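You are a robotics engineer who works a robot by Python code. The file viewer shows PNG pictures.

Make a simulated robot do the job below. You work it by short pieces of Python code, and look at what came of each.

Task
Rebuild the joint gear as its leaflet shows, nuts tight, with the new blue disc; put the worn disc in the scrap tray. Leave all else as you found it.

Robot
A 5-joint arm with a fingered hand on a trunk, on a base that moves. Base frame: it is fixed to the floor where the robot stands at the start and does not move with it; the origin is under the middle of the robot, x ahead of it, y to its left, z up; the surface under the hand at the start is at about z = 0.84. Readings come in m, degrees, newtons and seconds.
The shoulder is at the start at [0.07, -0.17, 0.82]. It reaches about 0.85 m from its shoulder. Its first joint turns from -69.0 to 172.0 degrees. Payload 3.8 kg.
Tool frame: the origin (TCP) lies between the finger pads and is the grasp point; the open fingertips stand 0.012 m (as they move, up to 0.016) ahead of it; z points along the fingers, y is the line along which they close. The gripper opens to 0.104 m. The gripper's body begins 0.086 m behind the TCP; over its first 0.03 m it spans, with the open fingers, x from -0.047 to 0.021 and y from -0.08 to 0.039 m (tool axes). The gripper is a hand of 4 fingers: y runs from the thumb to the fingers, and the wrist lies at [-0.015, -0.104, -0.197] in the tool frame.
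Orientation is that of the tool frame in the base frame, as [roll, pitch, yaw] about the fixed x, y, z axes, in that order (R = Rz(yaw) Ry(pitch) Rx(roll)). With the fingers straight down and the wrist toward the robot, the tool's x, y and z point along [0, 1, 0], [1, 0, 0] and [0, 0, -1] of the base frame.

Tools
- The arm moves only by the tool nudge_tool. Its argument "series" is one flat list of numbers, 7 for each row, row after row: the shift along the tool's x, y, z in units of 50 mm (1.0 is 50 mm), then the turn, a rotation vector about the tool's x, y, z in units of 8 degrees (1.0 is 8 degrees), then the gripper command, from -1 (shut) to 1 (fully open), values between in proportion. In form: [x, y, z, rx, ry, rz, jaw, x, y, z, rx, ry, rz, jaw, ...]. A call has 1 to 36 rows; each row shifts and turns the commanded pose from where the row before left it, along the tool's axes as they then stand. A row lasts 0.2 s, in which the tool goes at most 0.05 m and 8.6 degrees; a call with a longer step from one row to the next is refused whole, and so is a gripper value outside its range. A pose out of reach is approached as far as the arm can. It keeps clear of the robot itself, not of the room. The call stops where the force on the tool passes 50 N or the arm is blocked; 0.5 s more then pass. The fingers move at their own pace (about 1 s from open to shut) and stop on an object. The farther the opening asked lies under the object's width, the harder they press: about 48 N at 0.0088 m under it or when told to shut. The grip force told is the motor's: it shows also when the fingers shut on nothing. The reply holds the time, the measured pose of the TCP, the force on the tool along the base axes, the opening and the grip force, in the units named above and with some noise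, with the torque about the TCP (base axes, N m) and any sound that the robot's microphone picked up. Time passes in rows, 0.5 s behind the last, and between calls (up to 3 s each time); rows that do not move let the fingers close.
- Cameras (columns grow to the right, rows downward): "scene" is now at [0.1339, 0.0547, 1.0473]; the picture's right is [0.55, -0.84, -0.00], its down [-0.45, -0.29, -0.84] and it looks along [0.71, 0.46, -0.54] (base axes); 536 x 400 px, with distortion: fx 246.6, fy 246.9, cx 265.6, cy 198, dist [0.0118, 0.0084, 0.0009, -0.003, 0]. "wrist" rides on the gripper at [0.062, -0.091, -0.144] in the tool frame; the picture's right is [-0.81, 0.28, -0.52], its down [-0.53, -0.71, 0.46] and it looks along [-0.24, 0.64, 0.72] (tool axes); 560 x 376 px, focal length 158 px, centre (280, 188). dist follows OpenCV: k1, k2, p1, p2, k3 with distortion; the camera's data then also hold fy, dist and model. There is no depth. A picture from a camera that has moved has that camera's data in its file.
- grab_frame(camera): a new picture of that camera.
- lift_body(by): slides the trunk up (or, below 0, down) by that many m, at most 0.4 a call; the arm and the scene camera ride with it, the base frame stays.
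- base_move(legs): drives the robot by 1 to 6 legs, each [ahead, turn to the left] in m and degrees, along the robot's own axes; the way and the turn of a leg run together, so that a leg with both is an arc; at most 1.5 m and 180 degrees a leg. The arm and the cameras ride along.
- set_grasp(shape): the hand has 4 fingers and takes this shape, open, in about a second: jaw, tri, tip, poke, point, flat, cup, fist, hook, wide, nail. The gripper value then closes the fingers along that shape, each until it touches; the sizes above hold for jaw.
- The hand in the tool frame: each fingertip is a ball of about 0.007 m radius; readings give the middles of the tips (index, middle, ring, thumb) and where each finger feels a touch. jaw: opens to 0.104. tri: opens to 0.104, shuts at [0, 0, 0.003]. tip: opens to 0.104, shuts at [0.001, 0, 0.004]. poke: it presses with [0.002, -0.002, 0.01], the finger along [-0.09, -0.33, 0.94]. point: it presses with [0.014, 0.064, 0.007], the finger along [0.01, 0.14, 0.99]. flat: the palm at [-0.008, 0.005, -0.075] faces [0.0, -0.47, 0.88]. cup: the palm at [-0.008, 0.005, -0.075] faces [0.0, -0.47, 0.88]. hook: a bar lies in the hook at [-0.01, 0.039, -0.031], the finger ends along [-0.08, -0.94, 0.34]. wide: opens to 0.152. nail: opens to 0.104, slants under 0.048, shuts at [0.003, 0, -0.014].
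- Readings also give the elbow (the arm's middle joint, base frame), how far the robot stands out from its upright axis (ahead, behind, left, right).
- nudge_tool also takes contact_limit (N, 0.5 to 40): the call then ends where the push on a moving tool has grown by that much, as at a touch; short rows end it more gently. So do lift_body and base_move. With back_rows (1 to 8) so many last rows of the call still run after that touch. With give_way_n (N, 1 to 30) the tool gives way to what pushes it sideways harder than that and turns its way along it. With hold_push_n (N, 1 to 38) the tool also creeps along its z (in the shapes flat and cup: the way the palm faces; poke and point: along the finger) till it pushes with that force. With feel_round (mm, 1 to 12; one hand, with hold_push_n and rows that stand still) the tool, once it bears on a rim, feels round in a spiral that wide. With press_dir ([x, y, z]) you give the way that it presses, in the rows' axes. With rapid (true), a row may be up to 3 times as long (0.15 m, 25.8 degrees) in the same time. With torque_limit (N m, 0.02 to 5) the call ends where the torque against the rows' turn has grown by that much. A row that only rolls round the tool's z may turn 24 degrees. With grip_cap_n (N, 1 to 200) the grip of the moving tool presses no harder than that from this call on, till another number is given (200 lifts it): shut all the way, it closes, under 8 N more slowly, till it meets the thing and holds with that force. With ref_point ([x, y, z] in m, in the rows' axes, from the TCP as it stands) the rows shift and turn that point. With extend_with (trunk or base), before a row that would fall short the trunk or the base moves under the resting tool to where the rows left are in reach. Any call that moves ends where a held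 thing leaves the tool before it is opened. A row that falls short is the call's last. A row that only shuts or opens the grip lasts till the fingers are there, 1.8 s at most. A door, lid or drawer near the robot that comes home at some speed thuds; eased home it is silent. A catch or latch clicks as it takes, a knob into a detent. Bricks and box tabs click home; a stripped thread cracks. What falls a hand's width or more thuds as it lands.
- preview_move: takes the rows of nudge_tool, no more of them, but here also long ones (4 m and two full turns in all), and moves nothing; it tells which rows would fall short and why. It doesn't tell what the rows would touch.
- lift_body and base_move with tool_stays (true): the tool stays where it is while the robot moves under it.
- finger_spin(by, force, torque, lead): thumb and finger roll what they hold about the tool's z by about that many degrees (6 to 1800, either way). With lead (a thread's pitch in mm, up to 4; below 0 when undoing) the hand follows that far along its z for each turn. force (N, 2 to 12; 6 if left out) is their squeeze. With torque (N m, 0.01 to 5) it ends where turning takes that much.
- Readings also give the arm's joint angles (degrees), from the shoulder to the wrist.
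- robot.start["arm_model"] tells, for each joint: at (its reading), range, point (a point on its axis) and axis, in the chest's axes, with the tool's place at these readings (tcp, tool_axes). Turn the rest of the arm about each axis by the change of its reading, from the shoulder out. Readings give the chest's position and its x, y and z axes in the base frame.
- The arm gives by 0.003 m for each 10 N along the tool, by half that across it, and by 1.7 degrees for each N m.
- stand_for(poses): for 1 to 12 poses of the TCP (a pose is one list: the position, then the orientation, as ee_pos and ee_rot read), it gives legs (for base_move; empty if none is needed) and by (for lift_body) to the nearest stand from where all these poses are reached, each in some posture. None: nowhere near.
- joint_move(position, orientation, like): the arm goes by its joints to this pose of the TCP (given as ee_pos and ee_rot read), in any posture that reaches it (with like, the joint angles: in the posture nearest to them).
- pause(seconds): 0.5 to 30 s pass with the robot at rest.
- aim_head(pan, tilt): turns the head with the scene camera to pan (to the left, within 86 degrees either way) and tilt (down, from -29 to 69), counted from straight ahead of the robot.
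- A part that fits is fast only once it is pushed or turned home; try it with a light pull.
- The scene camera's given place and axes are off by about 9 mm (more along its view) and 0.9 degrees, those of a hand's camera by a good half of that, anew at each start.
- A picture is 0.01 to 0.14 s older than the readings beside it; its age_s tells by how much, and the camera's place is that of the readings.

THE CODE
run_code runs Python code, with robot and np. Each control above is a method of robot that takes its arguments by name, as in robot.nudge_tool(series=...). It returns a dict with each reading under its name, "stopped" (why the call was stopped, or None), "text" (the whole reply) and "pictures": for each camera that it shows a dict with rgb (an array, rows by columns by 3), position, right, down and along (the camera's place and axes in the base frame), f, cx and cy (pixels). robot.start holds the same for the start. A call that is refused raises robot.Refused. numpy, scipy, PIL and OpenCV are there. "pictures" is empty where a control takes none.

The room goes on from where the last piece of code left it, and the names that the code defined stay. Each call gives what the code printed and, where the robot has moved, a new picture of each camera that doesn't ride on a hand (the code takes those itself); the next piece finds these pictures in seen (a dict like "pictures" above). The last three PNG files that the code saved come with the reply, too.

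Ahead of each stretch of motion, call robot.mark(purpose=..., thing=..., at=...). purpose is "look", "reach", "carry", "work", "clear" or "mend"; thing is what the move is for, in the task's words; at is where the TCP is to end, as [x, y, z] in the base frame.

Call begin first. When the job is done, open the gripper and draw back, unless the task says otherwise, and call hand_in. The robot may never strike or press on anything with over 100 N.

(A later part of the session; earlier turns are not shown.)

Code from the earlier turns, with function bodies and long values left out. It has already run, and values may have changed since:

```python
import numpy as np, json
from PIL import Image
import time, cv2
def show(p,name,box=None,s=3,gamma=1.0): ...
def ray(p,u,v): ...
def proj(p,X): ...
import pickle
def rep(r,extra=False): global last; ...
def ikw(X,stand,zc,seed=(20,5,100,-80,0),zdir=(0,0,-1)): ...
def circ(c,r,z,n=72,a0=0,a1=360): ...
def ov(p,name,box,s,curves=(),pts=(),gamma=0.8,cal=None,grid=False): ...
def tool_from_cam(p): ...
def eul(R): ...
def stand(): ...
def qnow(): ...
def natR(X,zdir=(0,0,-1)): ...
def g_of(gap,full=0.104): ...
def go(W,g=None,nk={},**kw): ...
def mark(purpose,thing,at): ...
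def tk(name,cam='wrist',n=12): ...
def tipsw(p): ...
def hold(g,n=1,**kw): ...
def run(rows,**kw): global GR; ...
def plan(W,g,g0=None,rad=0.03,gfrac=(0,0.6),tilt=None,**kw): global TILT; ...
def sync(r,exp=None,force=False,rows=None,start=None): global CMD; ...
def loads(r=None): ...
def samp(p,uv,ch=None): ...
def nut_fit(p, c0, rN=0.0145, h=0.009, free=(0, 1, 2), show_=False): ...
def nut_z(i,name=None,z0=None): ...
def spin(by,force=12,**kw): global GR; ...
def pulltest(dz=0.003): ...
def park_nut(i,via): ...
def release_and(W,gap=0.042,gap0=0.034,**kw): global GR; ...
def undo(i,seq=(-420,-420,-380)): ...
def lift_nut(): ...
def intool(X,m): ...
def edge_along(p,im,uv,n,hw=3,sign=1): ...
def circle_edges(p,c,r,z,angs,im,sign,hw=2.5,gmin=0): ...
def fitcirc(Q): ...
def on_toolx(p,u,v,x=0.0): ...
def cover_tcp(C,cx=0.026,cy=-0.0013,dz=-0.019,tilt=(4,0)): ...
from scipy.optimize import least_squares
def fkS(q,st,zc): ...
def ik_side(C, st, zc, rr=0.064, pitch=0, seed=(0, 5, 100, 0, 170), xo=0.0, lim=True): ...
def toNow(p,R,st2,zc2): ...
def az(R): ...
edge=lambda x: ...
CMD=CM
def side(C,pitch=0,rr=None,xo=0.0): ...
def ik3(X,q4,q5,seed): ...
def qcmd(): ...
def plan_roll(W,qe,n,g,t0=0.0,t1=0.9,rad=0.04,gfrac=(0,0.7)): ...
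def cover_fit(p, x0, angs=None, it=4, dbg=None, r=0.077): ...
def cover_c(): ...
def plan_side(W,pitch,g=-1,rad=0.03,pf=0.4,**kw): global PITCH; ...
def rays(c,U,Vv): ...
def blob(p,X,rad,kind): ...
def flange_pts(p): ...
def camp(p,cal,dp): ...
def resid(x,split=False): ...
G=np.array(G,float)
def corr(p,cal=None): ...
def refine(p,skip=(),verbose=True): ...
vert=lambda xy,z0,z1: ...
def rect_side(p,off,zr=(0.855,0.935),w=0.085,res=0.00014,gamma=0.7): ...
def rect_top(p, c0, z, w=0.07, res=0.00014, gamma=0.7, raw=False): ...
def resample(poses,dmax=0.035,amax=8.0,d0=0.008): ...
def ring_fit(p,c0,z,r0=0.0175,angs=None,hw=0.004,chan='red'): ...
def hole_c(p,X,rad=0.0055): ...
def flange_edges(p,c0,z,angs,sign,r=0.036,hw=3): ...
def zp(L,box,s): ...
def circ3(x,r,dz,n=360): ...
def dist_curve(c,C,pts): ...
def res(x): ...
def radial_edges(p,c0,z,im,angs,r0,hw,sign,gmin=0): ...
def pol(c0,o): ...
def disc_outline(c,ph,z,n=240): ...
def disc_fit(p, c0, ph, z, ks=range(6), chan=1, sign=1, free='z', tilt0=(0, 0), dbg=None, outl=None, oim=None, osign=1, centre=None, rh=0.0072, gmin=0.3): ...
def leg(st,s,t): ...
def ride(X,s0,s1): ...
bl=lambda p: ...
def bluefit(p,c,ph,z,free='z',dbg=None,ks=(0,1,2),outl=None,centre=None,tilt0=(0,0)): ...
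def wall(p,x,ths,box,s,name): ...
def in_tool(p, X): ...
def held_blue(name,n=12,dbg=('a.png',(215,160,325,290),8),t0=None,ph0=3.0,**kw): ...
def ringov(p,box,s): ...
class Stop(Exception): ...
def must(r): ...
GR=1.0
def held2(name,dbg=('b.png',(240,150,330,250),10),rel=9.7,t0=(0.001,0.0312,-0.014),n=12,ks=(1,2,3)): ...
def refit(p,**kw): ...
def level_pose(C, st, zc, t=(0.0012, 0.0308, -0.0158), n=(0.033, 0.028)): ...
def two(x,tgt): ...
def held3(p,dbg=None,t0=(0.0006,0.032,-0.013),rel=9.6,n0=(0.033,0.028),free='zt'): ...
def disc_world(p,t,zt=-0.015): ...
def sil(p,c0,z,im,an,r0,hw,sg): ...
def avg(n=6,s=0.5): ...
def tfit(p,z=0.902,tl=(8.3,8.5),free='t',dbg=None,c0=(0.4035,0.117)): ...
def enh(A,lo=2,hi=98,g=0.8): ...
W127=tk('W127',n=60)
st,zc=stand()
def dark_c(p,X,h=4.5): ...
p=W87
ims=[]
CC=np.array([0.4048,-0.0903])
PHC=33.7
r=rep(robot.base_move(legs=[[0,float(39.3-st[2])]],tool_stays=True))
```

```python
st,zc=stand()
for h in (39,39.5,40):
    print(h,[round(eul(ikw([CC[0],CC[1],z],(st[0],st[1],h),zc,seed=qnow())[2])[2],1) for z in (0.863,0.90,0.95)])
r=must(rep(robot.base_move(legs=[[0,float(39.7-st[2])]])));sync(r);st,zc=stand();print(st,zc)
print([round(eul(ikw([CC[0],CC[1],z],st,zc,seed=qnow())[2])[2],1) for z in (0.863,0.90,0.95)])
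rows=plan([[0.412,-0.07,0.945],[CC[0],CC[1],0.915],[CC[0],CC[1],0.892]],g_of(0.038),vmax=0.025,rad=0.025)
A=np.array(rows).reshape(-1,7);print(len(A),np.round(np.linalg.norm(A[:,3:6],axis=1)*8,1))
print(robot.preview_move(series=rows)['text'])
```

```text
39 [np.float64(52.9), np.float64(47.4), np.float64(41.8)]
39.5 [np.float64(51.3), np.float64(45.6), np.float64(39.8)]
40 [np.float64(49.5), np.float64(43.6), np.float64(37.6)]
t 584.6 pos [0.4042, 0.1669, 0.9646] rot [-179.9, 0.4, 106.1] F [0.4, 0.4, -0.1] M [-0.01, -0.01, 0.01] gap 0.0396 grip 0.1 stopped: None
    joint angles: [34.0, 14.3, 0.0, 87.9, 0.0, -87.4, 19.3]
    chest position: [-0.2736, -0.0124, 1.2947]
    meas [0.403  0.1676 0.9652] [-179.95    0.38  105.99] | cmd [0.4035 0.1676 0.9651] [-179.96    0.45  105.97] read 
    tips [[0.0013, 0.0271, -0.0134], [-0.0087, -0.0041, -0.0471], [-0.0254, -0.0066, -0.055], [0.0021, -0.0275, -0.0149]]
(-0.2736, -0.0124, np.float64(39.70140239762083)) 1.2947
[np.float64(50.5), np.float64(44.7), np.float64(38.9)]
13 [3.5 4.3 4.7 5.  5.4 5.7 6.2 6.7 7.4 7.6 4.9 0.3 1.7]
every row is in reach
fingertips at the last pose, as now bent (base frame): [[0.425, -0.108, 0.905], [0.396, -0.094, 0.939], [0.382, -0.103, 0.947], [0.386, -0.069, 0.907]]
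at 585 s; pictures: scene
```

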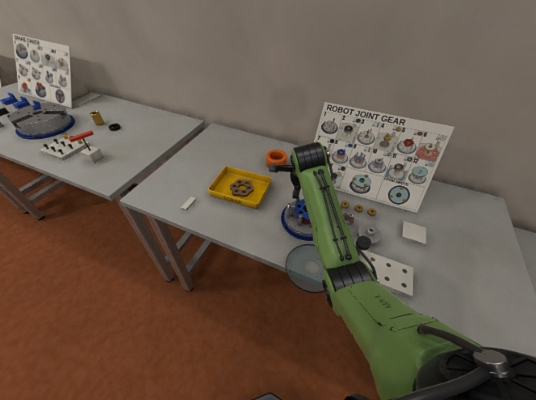

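```python
r=must(run(rows))
W128=tk('W128',n=30);refine(W128)
cur=[circ(CC,0.035,0.8695,90),circ(CC,0.0125,0.8847,40)]+[circ(CC+0.0288*np.array([np.cos(np.radians(PHC+60*k)),np.sin(np.radians(PHC+60*k))]),0.004,0.8406,16) for k in range(6)]
ov(W128,'a.png',(215,160,335,300),8,curves=cur,pts=tipsw(W128),gamma=0.9)
Image.fromarray(enh(cv2.resize(W128['rgb'][180:270,225:315].astype(np.float32),None,fx=11,fy=11,interpolation=cv2.INTER_CUBIC),25,99,1.0)).save('b.png')
print(corr(W128)['position'])
```

```text
t 587.6 pos [0.406, -0.0904, 0.891] rot [-179.9, 0.0, 45.7] F [0.4, -0.1, 0.3] M [0.0, 0.01, 0.0] gap 0.0373 grip 0.0 stopped: None
    joint angles: [14.3, 37.1, 0.0, 90.8, 0.0, -98.6, 76.6]
    joints allow a turn about the tool's z of: [0.0, 0.0]
    chest position: [-0.2736, -0.0129, 1.2947]
    meas [ 0.4053 -0.09    0.8913] [-179.91   -0.02   45.7 ] | cmd [ 0.4048 -0.0903  0.892 ] [180.     0.    45.89] kept 
    tips [[0.0004, 0.0263, -0.0131], [-0.0087, -0.0041, -0.0471], [-0.0254, -0.0066, -0.055], [0.001, -0.0271, -0.0143]]
   refine 0 7 [-0.31  0.29  0.67 -0.01 -0.43  0.3 ] rms 0.65
[0.3886 0.0194 1.0392]
at 588 s; pictures: scene, a.png, b.png
```

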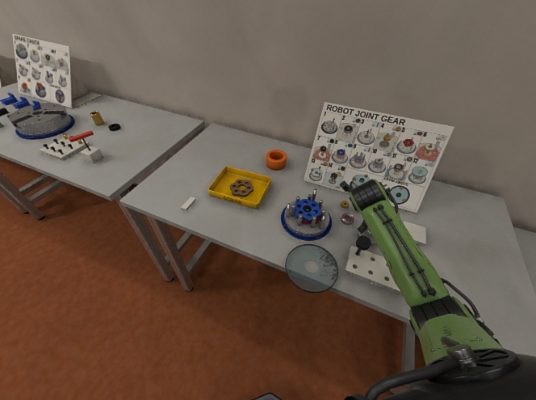

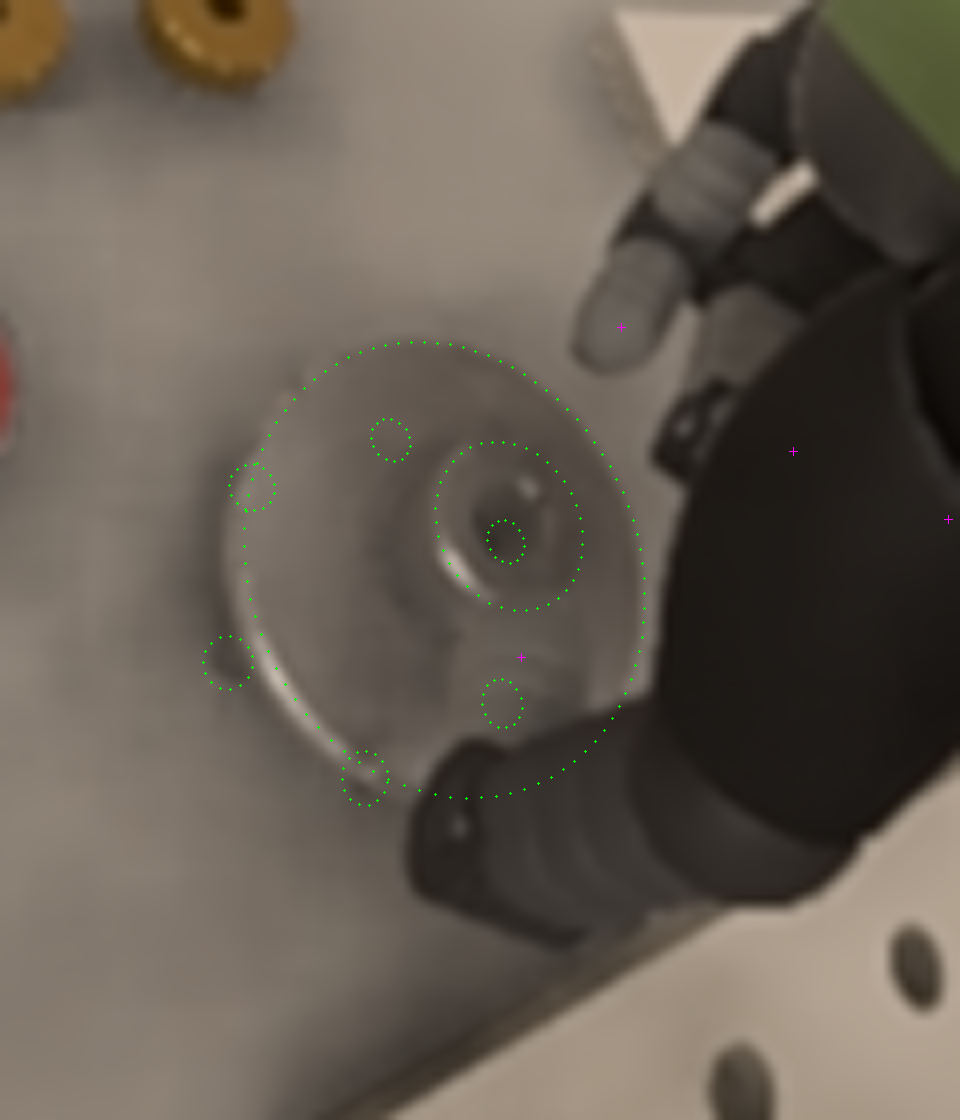

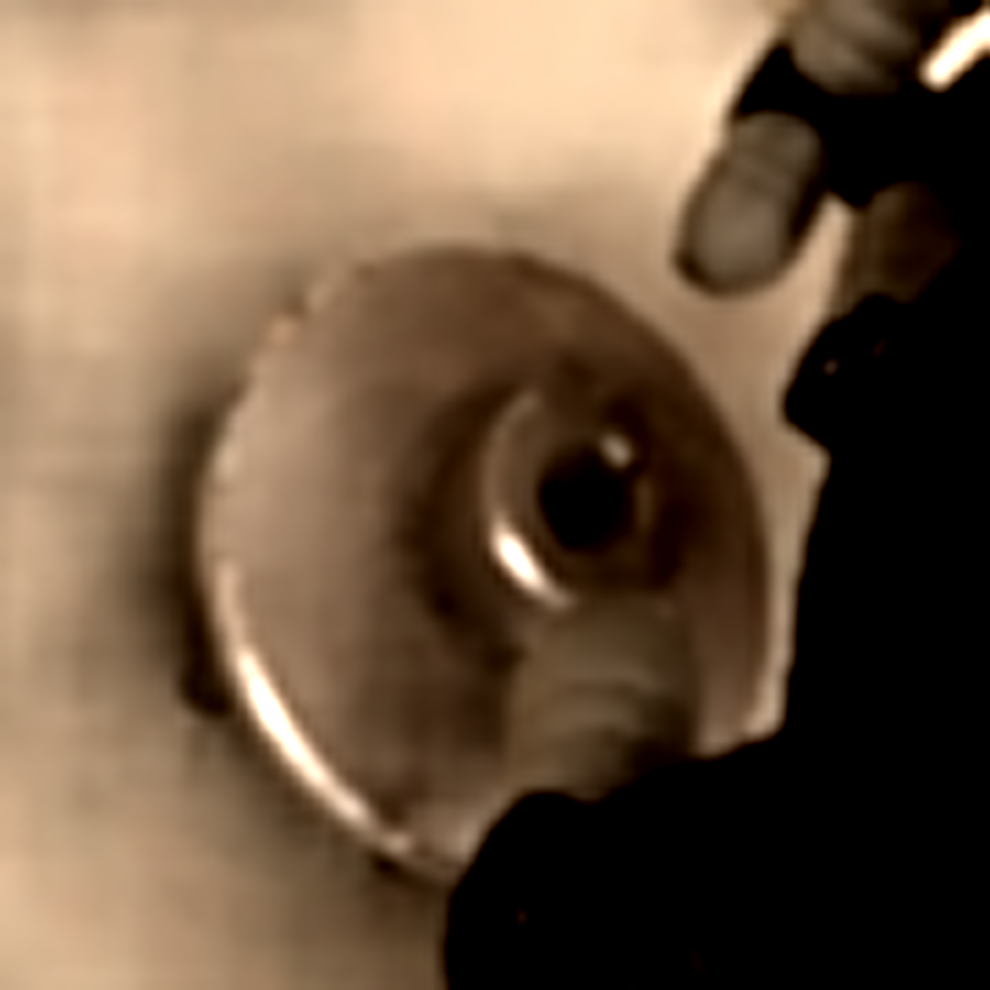

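```python
r=must(go([[CC[0],CC[1],0.8665]],GR,vmax=0.015))
r=hold(GR,4,hold_push_n=3);loads()
assert r['ee_pos'][2]<0.8655 and r.get('touch')
r=hold(-1,2,hold_push_n=3,grip_cap_n=8)
W129=tk('W129',n=30);refine(W129)
ov(W129,'a.png',(225,150,345,290),8,curves=cur,gamma=0.9)
```

```text
t 588.4 pos [0.4059, -0.0904, 0.866] rot [-180.0, 0.1, 49.8] F [0.5, -0.7, 0.4] M [0.01, -0.01, -0.03] gap 0.0373 grip 0.0 stopped: None
    joint angles: [12.1, 36.4, 0.0, 88.8, 0.0, -92.6, 74.6]
    joints allow a turn about the tool's z of: [0.0, 0.0]
    chest position: [-0.2735, -0.0128, 1.2947]
    meas [ 0.4053 -0.0903  0.8667] [-180.      0.16   49.83] | cmd [ 0.4048 -0.0903  0.8665] [180.    -0.    50.17] kept 
    tips [[0.0004, 0.0263, -0.0131], [-0.0087, -0.0041, -0.0471], [-0.0254, -0.0066, -0.055], [0.001, -0.0271, -0.0143]]
t 589.6 pos [0.4039, -0.0913, 0.8615] rot [-179.9, 0.0, 50.2] F [-0.6, 0.3, 0.8] M [-0.04, -0.03, -0.02] gap 0.0373 grip 0.1 stopped: None
    mean force: [-0.04, -0.12, 0.57]
    touch: [[0.0049, 0.0225, -0.0062], -, -, -]
    joint angles: [11.7, 36.3, 0.0, 88.4, 0.0, -91.5, 74.6]
    joints allow a turn about the tool's z of: [0.0, 0.0]
    chest position: [-0.2738, -0.0129, 1.2947]
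    meas [ 0.4046 -0.0908  0.8621] [-179.94   -0.03   50.23] | cmd [ 0.4046 -0.09    0.861 ] [-179.96   -0.03   50.18] read 
    tips [[0.0018, 0.0264, -0.0142], [-0.0087, -0.0041, -0.0471], [-0.0254, -0.0066, -0.055], [0.001, -0.0271, -0.0143]]
    tool F [-0.12  0.05 -0.57] tool M [-0.049 -0.011  0.02 ]
t 591.9 pos [0.4042, -0.0905, 0.8611] rot [-180.0, -0.1, 50.2] F [-0.9, -0.5, 4.6] M [-0.03, -0.05, 0.04] gap 0.0192 grip 8.5 stopped: None
    mean force: [-0.33, 0.13, 3.9]
    touch: [[0.001, 0.0122, -0.0097], -, -, [0.0015, -0.0128, -0.012]]
    joint angles: [11.7, 36.2, 0.0, 88.3, 0.0, -91.2, 74.7]
    joints allow a turn about the tool's z of: [0.0, 0.0]
    chest position: [-0.2741, -0.0119, 1.2938]
    meas [ 0.4046 -0.0899  0.8613] [-179.99   -0.16   50.28] | cmd [ 0.4045 -0.0902  0.859 ] [-179.99   -0.03   50.17] read 
    tips [[0.0033, 0.0167, -0.0148], [-0.0087, -0.0025, -0.0579], [-0.0242, -0.0049, -0.0644], [0.0031, -0.0186, -0.014]]
   refine 1 6 [-0.13  0.93  0.34 -0.36  0.25 -0.05] rms 0.6
at 592 s; pictures: scene, a.png
```

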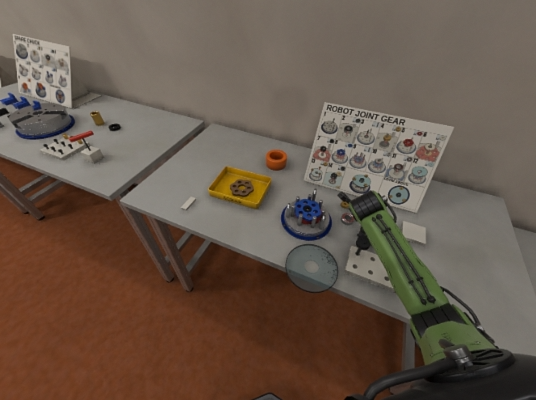

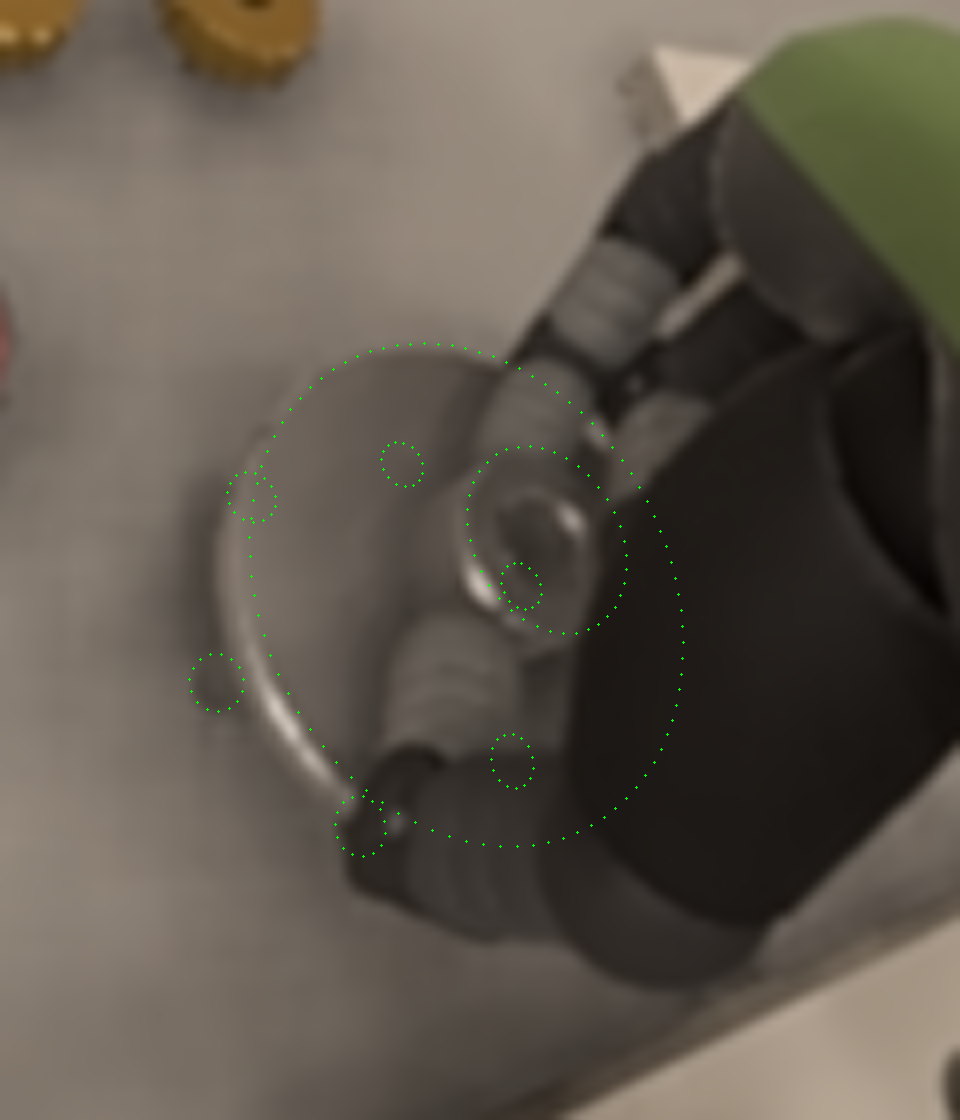

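```python
mark('carry','carrier',[G[0],G[1],0.895])
r=must(go([[CMD[0][0],CMD[0][1],0.872]],-1,vmax=0.005))
r,T=avg(3);print(T)
W130=tk('W130',n=30)
Image.fromarray(np.hstack([enh(cv2.resize(p['rgb'][180:275,235:320].astype(np.float32),None,fx=8,fy=8,interpolation=cv2.INTER_CUBIC),15,99.5,1.0) for p in (W129,W130)])).save('a.png')
```

```text
t 593.0 pos [0.4044, -0.0901, 0.8711] rot [-180.0, 0.0, 48.9] F [0.4, 0.2, -1.5] M [0.03, 0.02, 0.01] gap 0.0181 grip 7.3 stopped: None
    touch: [[0.0011, 0.0105, -0.0108], -, -, [0.0007, -0.0134, -0.011]]
    joint angles: [12.4, 36.6, 0.0, 89.5, 0.0, -94.0, 75.2]
    joints allow a turn about the tool's z of: [0.0, 0.0]
    chest position: [-0.2717, -0.0118, 1.2936]
    meas [ 0.4048 -0.0899  0.8715] [179.99   0.03  48.89] | cmd [ 0.4045 -0.0902  0.872 ] [180.    -0.    48.79] kept 
    tips [[0.0031, 0.0154, -0.0134], [-0.0086, -0.0028, -0.0587], [-0.0252, -0.0041, -0.0654], [0.0024, -0.0174, -0.0152]]
F [ 0.05  0.13 -1.41] toolF [ 0.13 -0.05  1.41] toolM [ 0.006 -0.014 -0.003] pos [ 0.4045 -0.0903  0.8711]
[[[0.0015, 0.0105, -0.0109], None, None, [0.0016, -0.0136, -0.0113]], [[0.0008, 0.0111, -0.0108], None, None, [0.0012, -0.0124, -0.0122]], [[0.001, 0.0111, -0.0104], None, None, [0.0017, -0.0131, -0.0122]]]
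at 594 s; pictures: scene, a.png
```

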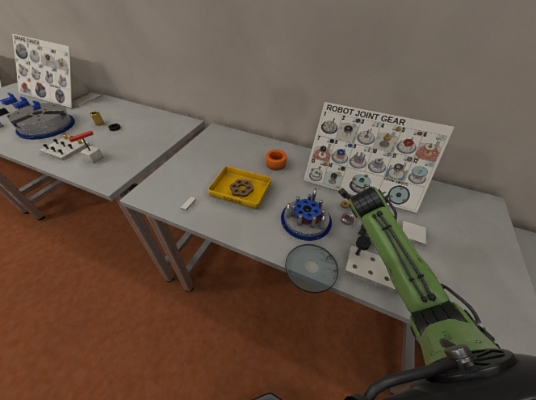

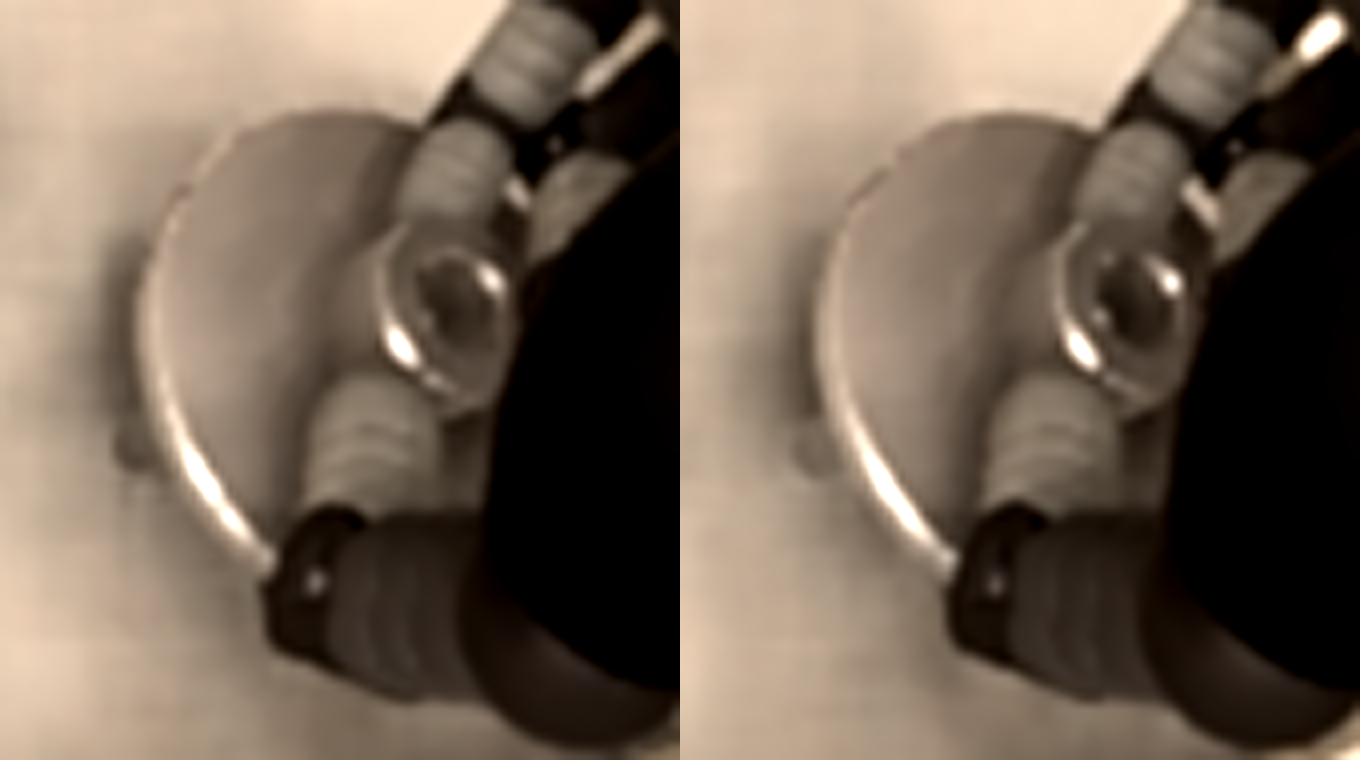

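```python
st,zc=stand();new=(st[0],st[1],33.5)
print([round(eul(ikw([G[0],G[1],z],new,zc,seed=qnow())[2])[2],2) for z in (0.895,0.91,0.958)])
Xp=ride([G[0],G[1],0.96],new,st);print(Xp)
rows=plan([[CMD[0][0]+0.004,CMD[0][1]+0.005,0.93],[0.412,-0.03,0.96],Xp],-1,vmax=0.018,rad=0.03)
A=np.array(rows).reshape(-1,7);print(len(A),np.round(np.linalg.norm(A[:,3:6],axis=1)*8,1))
r=must(run(rows));assert r['finger_gap']>0.016
r=must(rep(robot.base_move(legs=[[0,float(new[2]-st[2])]])));sync(r);st,zc=stand();print(st)
W131=tk('W131',n=30);refine(W131)
show(W131,'a.png',box=(215,165,335,305),s=8,gamma=0.8)
```

```text
[np.float64(104.81), np.float64(104.49), np.float64(103.59)]
[0.3849 0.1862 0.96  ]
19 [2.1 1.7 0.3 2.9 4.6 5.  5.1 5.  4.9 4.6 4.4 4.2 4.  3.8 3.7 3.5 3.4 3.3 2.2]
t 598.6 pos [0.3851, 0.1875, 0.9598] rot [-180.0, 0.1, 109.8] F [-0.1, -0.6, -1.8] M [0.0, 0.01, -0.01] gap 0.0182 grip 7.8 stopped: None
    touch: [[0.0026, 0.0109, -0.0109], -, -, [0.0023, -0.0131, -0.0118]]
    joint angles: [32.7, 11.8, 0.0, 89.8, 0.0, -87.3, 16.7]
    joints allow a turn about the tool's z of: [0.0, 0.0]
    chest position: [-0.2718, -0.0113, 1.2936]
    meas [0.3851 0.1875 0.9597] [-179.96    0.03  109.76] | cmd [0.3849 0.1862 0.96  ] [-180.     -0.    109.75] kept 
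    tips [[0.0031, 0.0154, -0.0134], [-0.0086, -0.0028, -0.0587], [-0.0248, -0.0047, -0.0664], [0.0024, -0.0188, -0.015]]
t 599.9 pos [0.4019, 0.1138, 0.9582] rot [-179.9, -0.1, 103.6] F [0.1, 0.2, -0.7] M [0.03, -0.01, 0.0] gap 0.0182 grip 8.6 stopped: None
    touch: [[0.002, 0.011, -0.0117], -, -, [0.0019, -0.0132, -0.0117]]
    joint angles: [32.5, 11.8, 0.0, 90.0, 0.0, -87.3, 16.8]
    chest position: [-0.2721, -0.013, 1.2942]
    meas [0.4019 0.1146 0.959 ] [-179.94   -0.13  103.59] | cmd [0.4011 0.1147 0.96  ] [-179.94   -0.08  103.59] read 
    tips [[0.0031, 0.0154, -0.0134], [-0.0086, -0.0028, -0.0587], [-0.0248, -0.0047, -0.0664], [0.0024, -0.0188, -0.015]]
(-0.2721, -0.013, np.float64(33.53910132274729))
   refine 15 1 [-0.47 -0.85  0.33  1.43 -0.28  0.63] rms 0.59
at 600 s; pictures: scene, a.png
```

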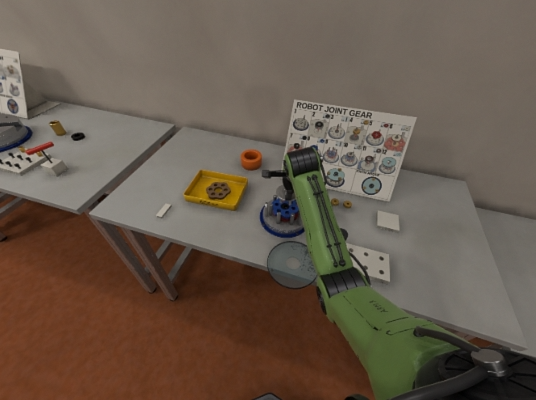

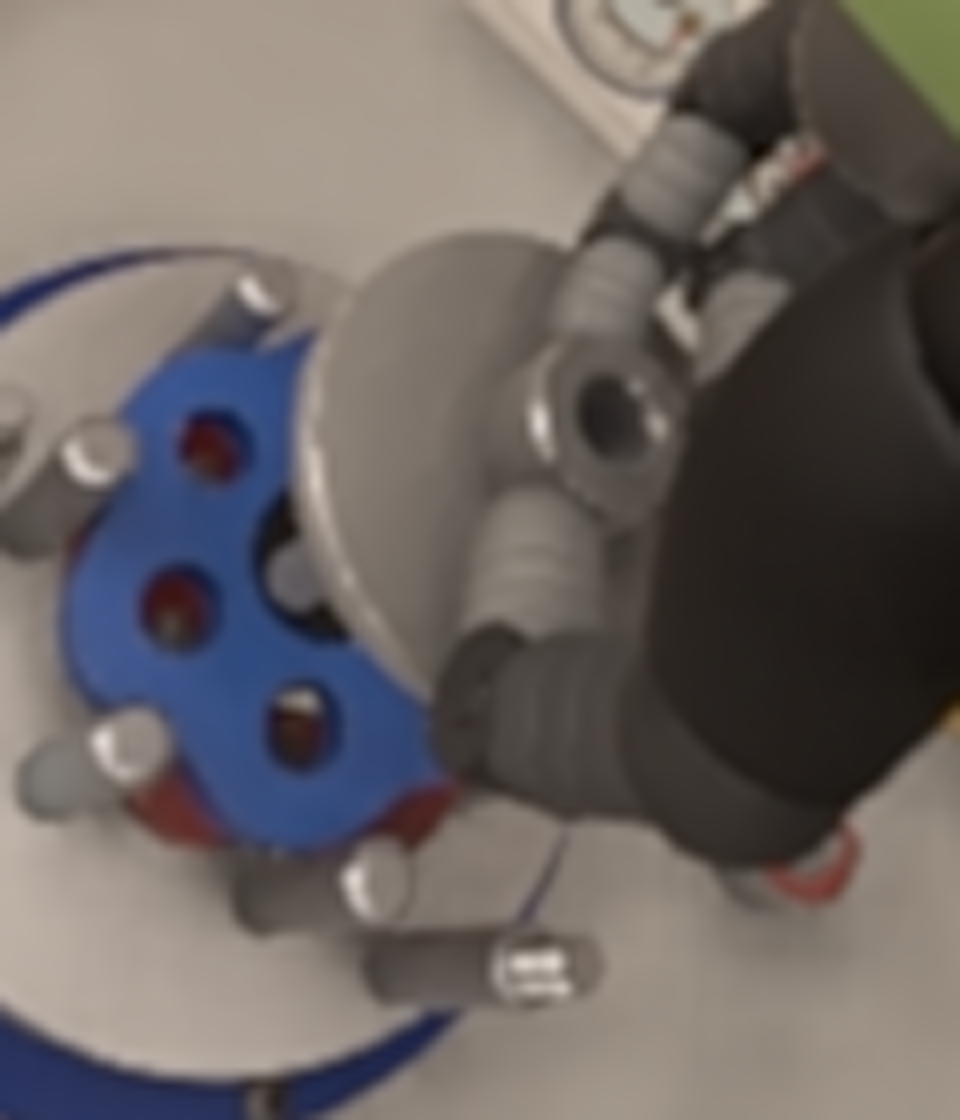

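```python
def on_toolz(p,u,z):
    q=dict(p);q.pop('dp',None);c=corr(q);a,R=tool_from_cam(p);o=R.T@(np.array(c['position'])-a);d=R.T@ray(c,u[0],u[1]);return o+d*(z-o[2])/d[2]
def tproj(p,T):
    q=dict(p);q.pop('dp',None);a,R=tool_from_cam(p);return proj(corr(q),a+np.atleast_2d(T)@R.T)
def tcirc(c,r,z,n=60,a0=0,a1=360):
    t=np.radians(np.linspace(a0,a1,n));return np.c_[c[0]+r*np.cos(t),c[1]+r*np.sin(t),np.full(n,z)]
def trect(p,z,w=0.045,res=0.00012,c=(0,0)):
    s=np.arange(-w,w,res);A,B=np.meshgrid(s,s);T=np.c_[c[0]-A.ravel(),c[1]-B.ravel(),np.full(A.size,z)]
    uv=tproj(p,T).reshape(*A.shape,2).astype(np.float32);return cv2.remap(p['rgb'].astype(np.float32),uv[...,0],uv[...,1],cv2.INTER_CUBIC)
rowsI=[]
for p in (W129,W131):
    ims=[]
    for z,rr in ((-0.0225,(0.0125,0.0055)),(-0.0067,(0.035,)),(0.0207,(0.0288,))):
        A=enh(trect(p,z,w=0.042,res=0.00018),5,99.5,0.9).copy();n=A.shape[0]/2
        for r_ in rr: cv2.circle(A,(int(n),int(n)),int(r_/0.00018),(0,255,0),1)
        cv2.circle(A,(int(n),int(n)),2,(0,255,0),1);ims.append(A)
    rowsI.append(np.hstack(ims))
Image.fromarray(np.vstack(rowsI)).save('a.png')
im=W131['rgb'].astype(float).mean(2);u0=np.array([251.0,236.8]);out=[]
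for an in np.radians(np.arange(60,271,15)):
    n=np.array([np.cos(an),np.sin(an)]);e,g=edge_along(W131,im,u0+3.2*n,n,1.8,-1);out.append(on_toolz(W131,e,0.0207)[:2])
out=np.array(out);f=least_squares(lambda x:np.linalg.norm(out-x[:2],axis=1)-x[2],[*out.mean(0),0.004]);print(f.x,np.std(f.fun))
```

```text
[ 0.0191 -0.0215  0.0046] 0.00011075791661112336
at 600 s; pictures: a.png
```

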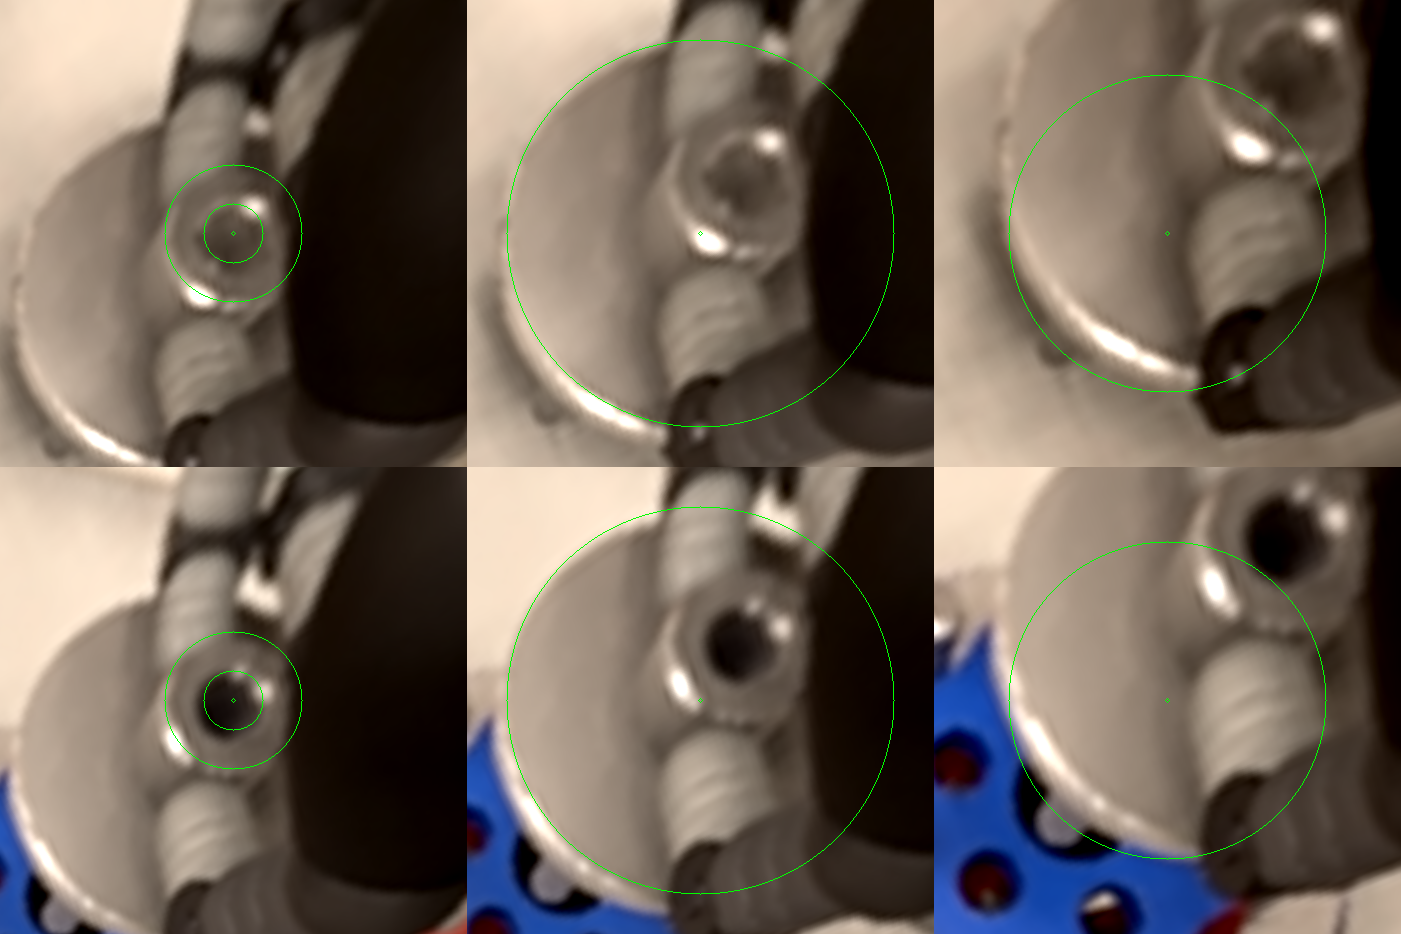

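```python
S131=tk('S131','scene',n=60);W132=tk('W132',n=60);refine(W132)
u=proj(corr(S131),[G[0],G[1],0.955])[0];print(u)
b=(int(u[0])-22,int(u[1])-20,int(u[0])+22,int(u[1])+24)
ph=28;cur=[circ(G,0.0345,0.9657,60)]+[circ(np.array(G)+0.0288*np.array([np.cos(np.radians(ph+60*k)),np.sin(np.radians(ph+60*k))]),0.004,0.9383,10) for k in range(6)]
Image.fromarray(np.hstack([ov(S131,None,b,16,gamma=0.8),ov(S131,None,b,16,curves=cur,gamma=0.8)])).save('a.png')
Image.fromarray(np.hstack([enh(cv2.resize(p['rgb'][190:256,240:280].astype(np.float32),None,fx=14,fy=14,interpolation=cv2.INTER_CUBIC),2,99.5,1.0) for p in (W130,W132)])).save('b.png')
```

```text
refine 15 1 [-0.47 -0.91  0.36  1.37 -0.31  0.56] rms 0.59
[286.9355 193.3888]
at 600 s; pictures: a.png, b.png
```

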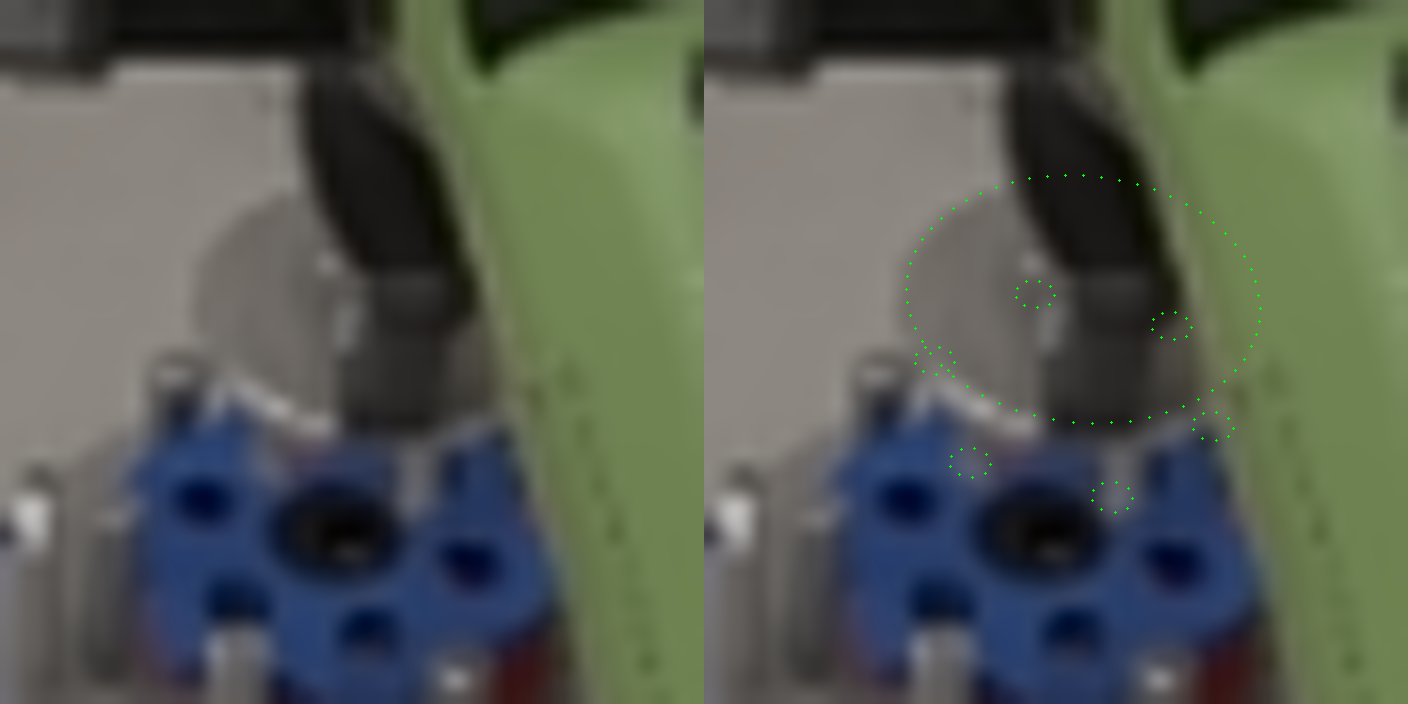

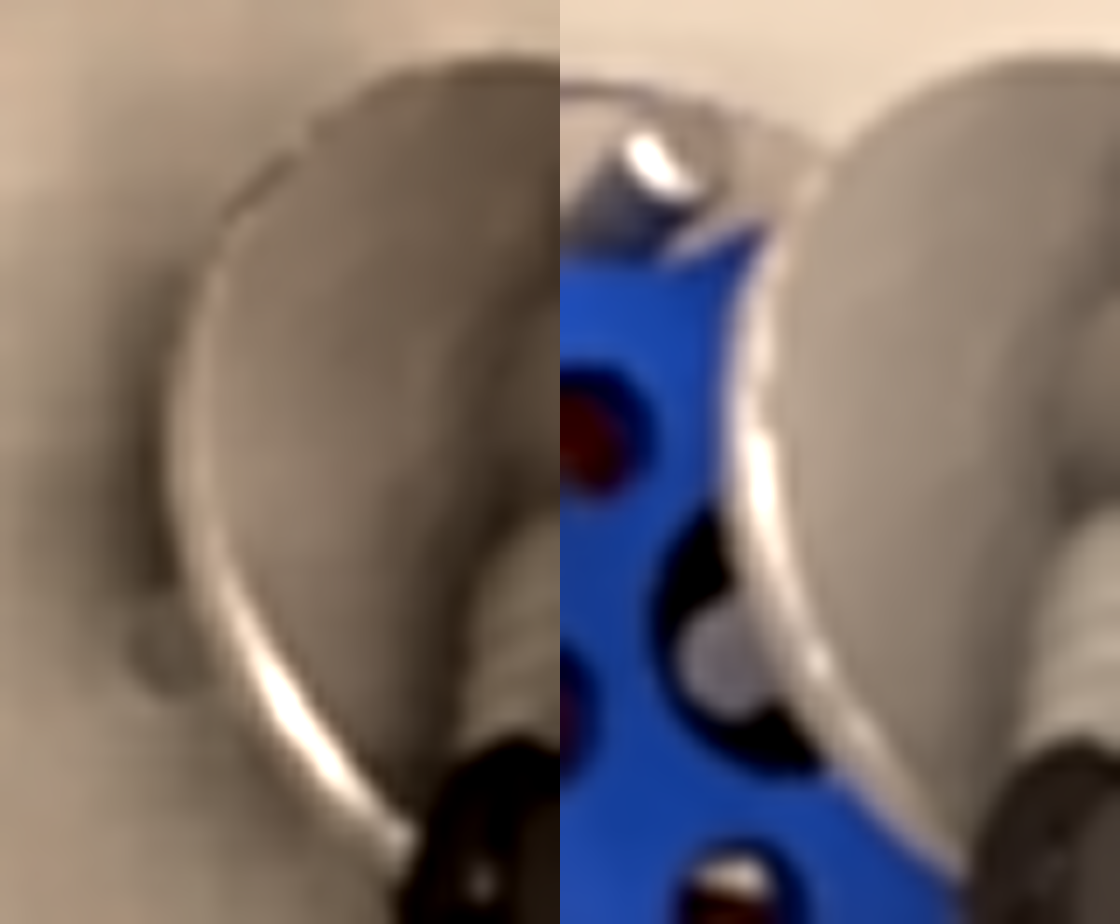

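```python
hs=np.arange(36,40,0.1);ys=[eul(ikw([G[0]+0.001,G[1]-0.001,0.905],(st[0],st[1],h),zc,seed=qnow())[2])[2] for h in hs];h=float(np.interp(-99.2,-np.array(ys),hs));print(h)
r=must(rep(robot.base_move(legs=[[0,float(h-st[2])]])));sync(r);st,zc=stand();print(st)
TC=np.array([0.0012,-0.0008,0]);R=natR([G[0],G[1],0.92]);P=np.r_[G,0.920]-R@TC+[0,0.0008,0];print(P,eul(R))
r=must(go([[P[0],P[1]+0.004,0.957],[P[0],P[1],0.945],P],-1,vmax=0.014,rad=0.012))
W133=tk('W133',n=30);refine(W133)
HB=[np.array([0.4028,0.1174])+0.0288*np.array([np.cos(np.radians(27.9+60*k)),np.sin(np.radians(27.9+60*k))]) for k in range(6)]
PT=[np.array(G)+0.0288*np.array([np.cos(np.radians(28.1+60*k)),np.sin(np.radians(28.1+60*k))]) for k in range(6)]
ov(W133,'a.png',(225,170,305,275),11,curves=[circ(h_,0.0072,0.8945,30) for h_ in HB[1:4]]+[circ(h_,0.004,0.8993,20) for h_ in PT[1:4]]+[circ(G,0.0345,0.9267,90)],gamma=0.7)
```

```text
38.34764149920477
t 600.9 pos [0.3902, 0.169, 0.959] rot [-180.0, -0.2, 108.4] F [0.3, -0.3, -0.9] M [0.02, -0.01, -0.02] gap 0.018 grip 8.4 stopped: None
    touch: [[0.002, 0.011, -0.0101], -, -, [0.0024, -0.0127, -0.0125]]
    joint angles: [32.6, 11.9, 0.0, 89.9, 0.0, -87.3, 16.8]
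    chest position: [-0.272, -0.0133, 1.2942]
    meas [0.3901 0.1699 0.9601] [-179.98   -0.13  108.34] | cmd [0.389  0.1704 0.96  ] [-179.94   -0.02  108.36] read 
    tips [[0.0031, 0.0154, -0.0134], [-0.0086, -0.0028, -0.0587], [-0.0248, -0.0047, -0.0664], [0.0028, -0.0192, -0.014]]
(-0.272, -0.0133, np.float64(38.352885492977784))
[0.4034 0.1139 0.92  ] [-180.       -0.       98.9784]
t 602.7 pos [0.4031, 0.114, 0.9199] rot [180.0, 0.1, 98.8] F [1.0, 1.1, -0.9] M [0.01, 0.01, 0.0] gap 0.018 grip 7.7 stopped: None
    touch: [[0.002, 0.0105, -0.0104], -, -, [0.0017, -0.0135, -0.0122]]
    joint angles: [27.0, 17.4, 0.0, 89.0, 0.0, -83.2, 26.1]
    joints allow a turn about the tool's z of: [0.0, 0.0]
    chest position: [-0.2716, -0.0115, 1.2944]
    meas [0.4035 0.1144 0.9199] [-179.89    0.11   98.8 ] | cmd [0.4034 0.1139 0.92  ] [-180.     -0.     98.88] kept 
    tips [[0.0031, 0.0154, -0.0134], [-0.0086, -0.0028, -0.0587], [-0.0248, -0.0047, -0.0664], [0.0028, -0.0192, -0.014]]
   refine 15 0 [ 0.49 -0.09 -0.05  0.06  0.46 -0.06] rms 0.36
at 603 s; pictures: scene, a.png
```

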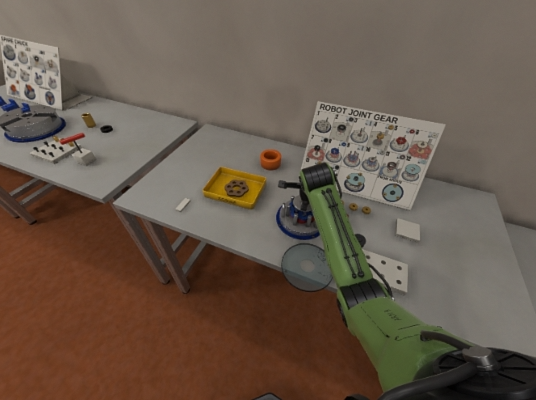

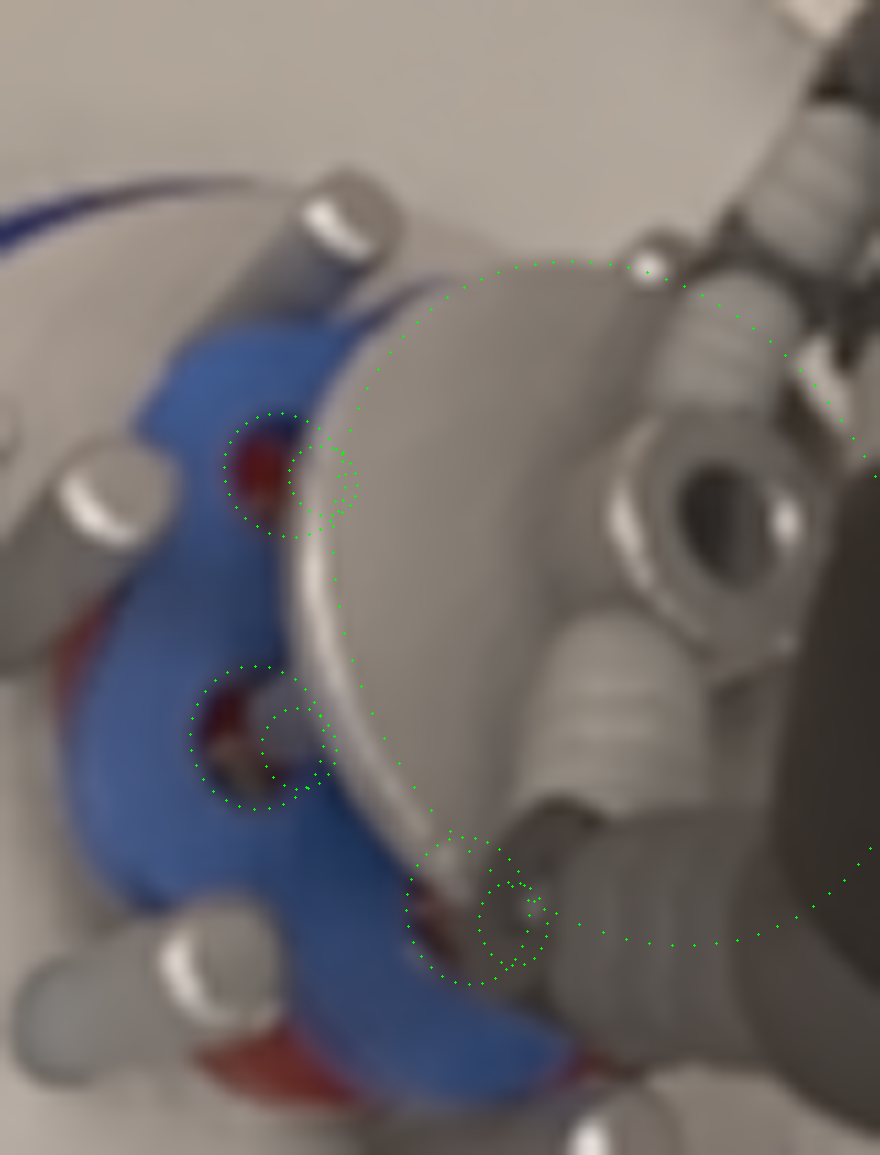

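```python
W134=tk('W134',n=80);refine(W134);S134=tk('S134','scene',n=60)
ims=[]
for p in (W129,W130,W132,W134):
    A=enh(trect(p,0.0207,w=0.012,res=0.00007,c=(0.020,-0.020)),1,99,0.7).copy();n=A.shape[0]/2
    cv2.circle(A,(int(n),int(n)),int(0.004/0.00007),(0,255,0),1);ims.append(A)
Image.fromarray(np.hstack(ims)).save('a.png')
im=W134['rgb'].astype(float)[...,1];u0=np.array([250.7,235.7]);out=[]
for an in np.radians(np.arange(75,241,15)):
    n=np.array([np.cos(an),np.sin(an)]);e,g=edge_along(W134,im,u0+3.4*n,n,1.8,-1);out.append(on_toolz(W134,e,0.0207)[:2])
out=np.array(out);f=least_squares(lambda x:np.linalg.norm(out-x[:2],axis=1)-x[2],[*out.mean(0),0.004]);print(f.x,np.std(f.fun))
f=least_squares(lambda x:np.linalg.norm(out-x[:2],axis=1)-0.004,[0.02,-0.02]);print(f.x,np.std(f.fun))
u=proj(corr(S134),[G[0],G[1],0.915])[0];b=(int(u[0])-22,int(u[1])-20,int(u[0])+22,int(u[1])+24)
cur=[circ(G,0.0345,0.9267,60)]+[circ(h_,0.004,0.8993,12) for h_ in PT]+[circ(h_,0.0072,0.8945,12) for h_ in HB[2:4]]
Image.fromarray(np.hstack([ov(S134,None,b,16,gamma=0.8),ov(S134,None,b,16,curves=cur,gamma=0.8)])).save('b.png')
```

```text
refine 16 0 [ 0.53 -0.07 -0.07  0.07  0.46 -0.07] rms 0.38
[ 0.0213 -0.0208  0.004 ] 0.00013203946377071476
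[ 0.0213 -0.0208] 0.00013236416770464905
at 603 s; pictures: a.png, b.png
```

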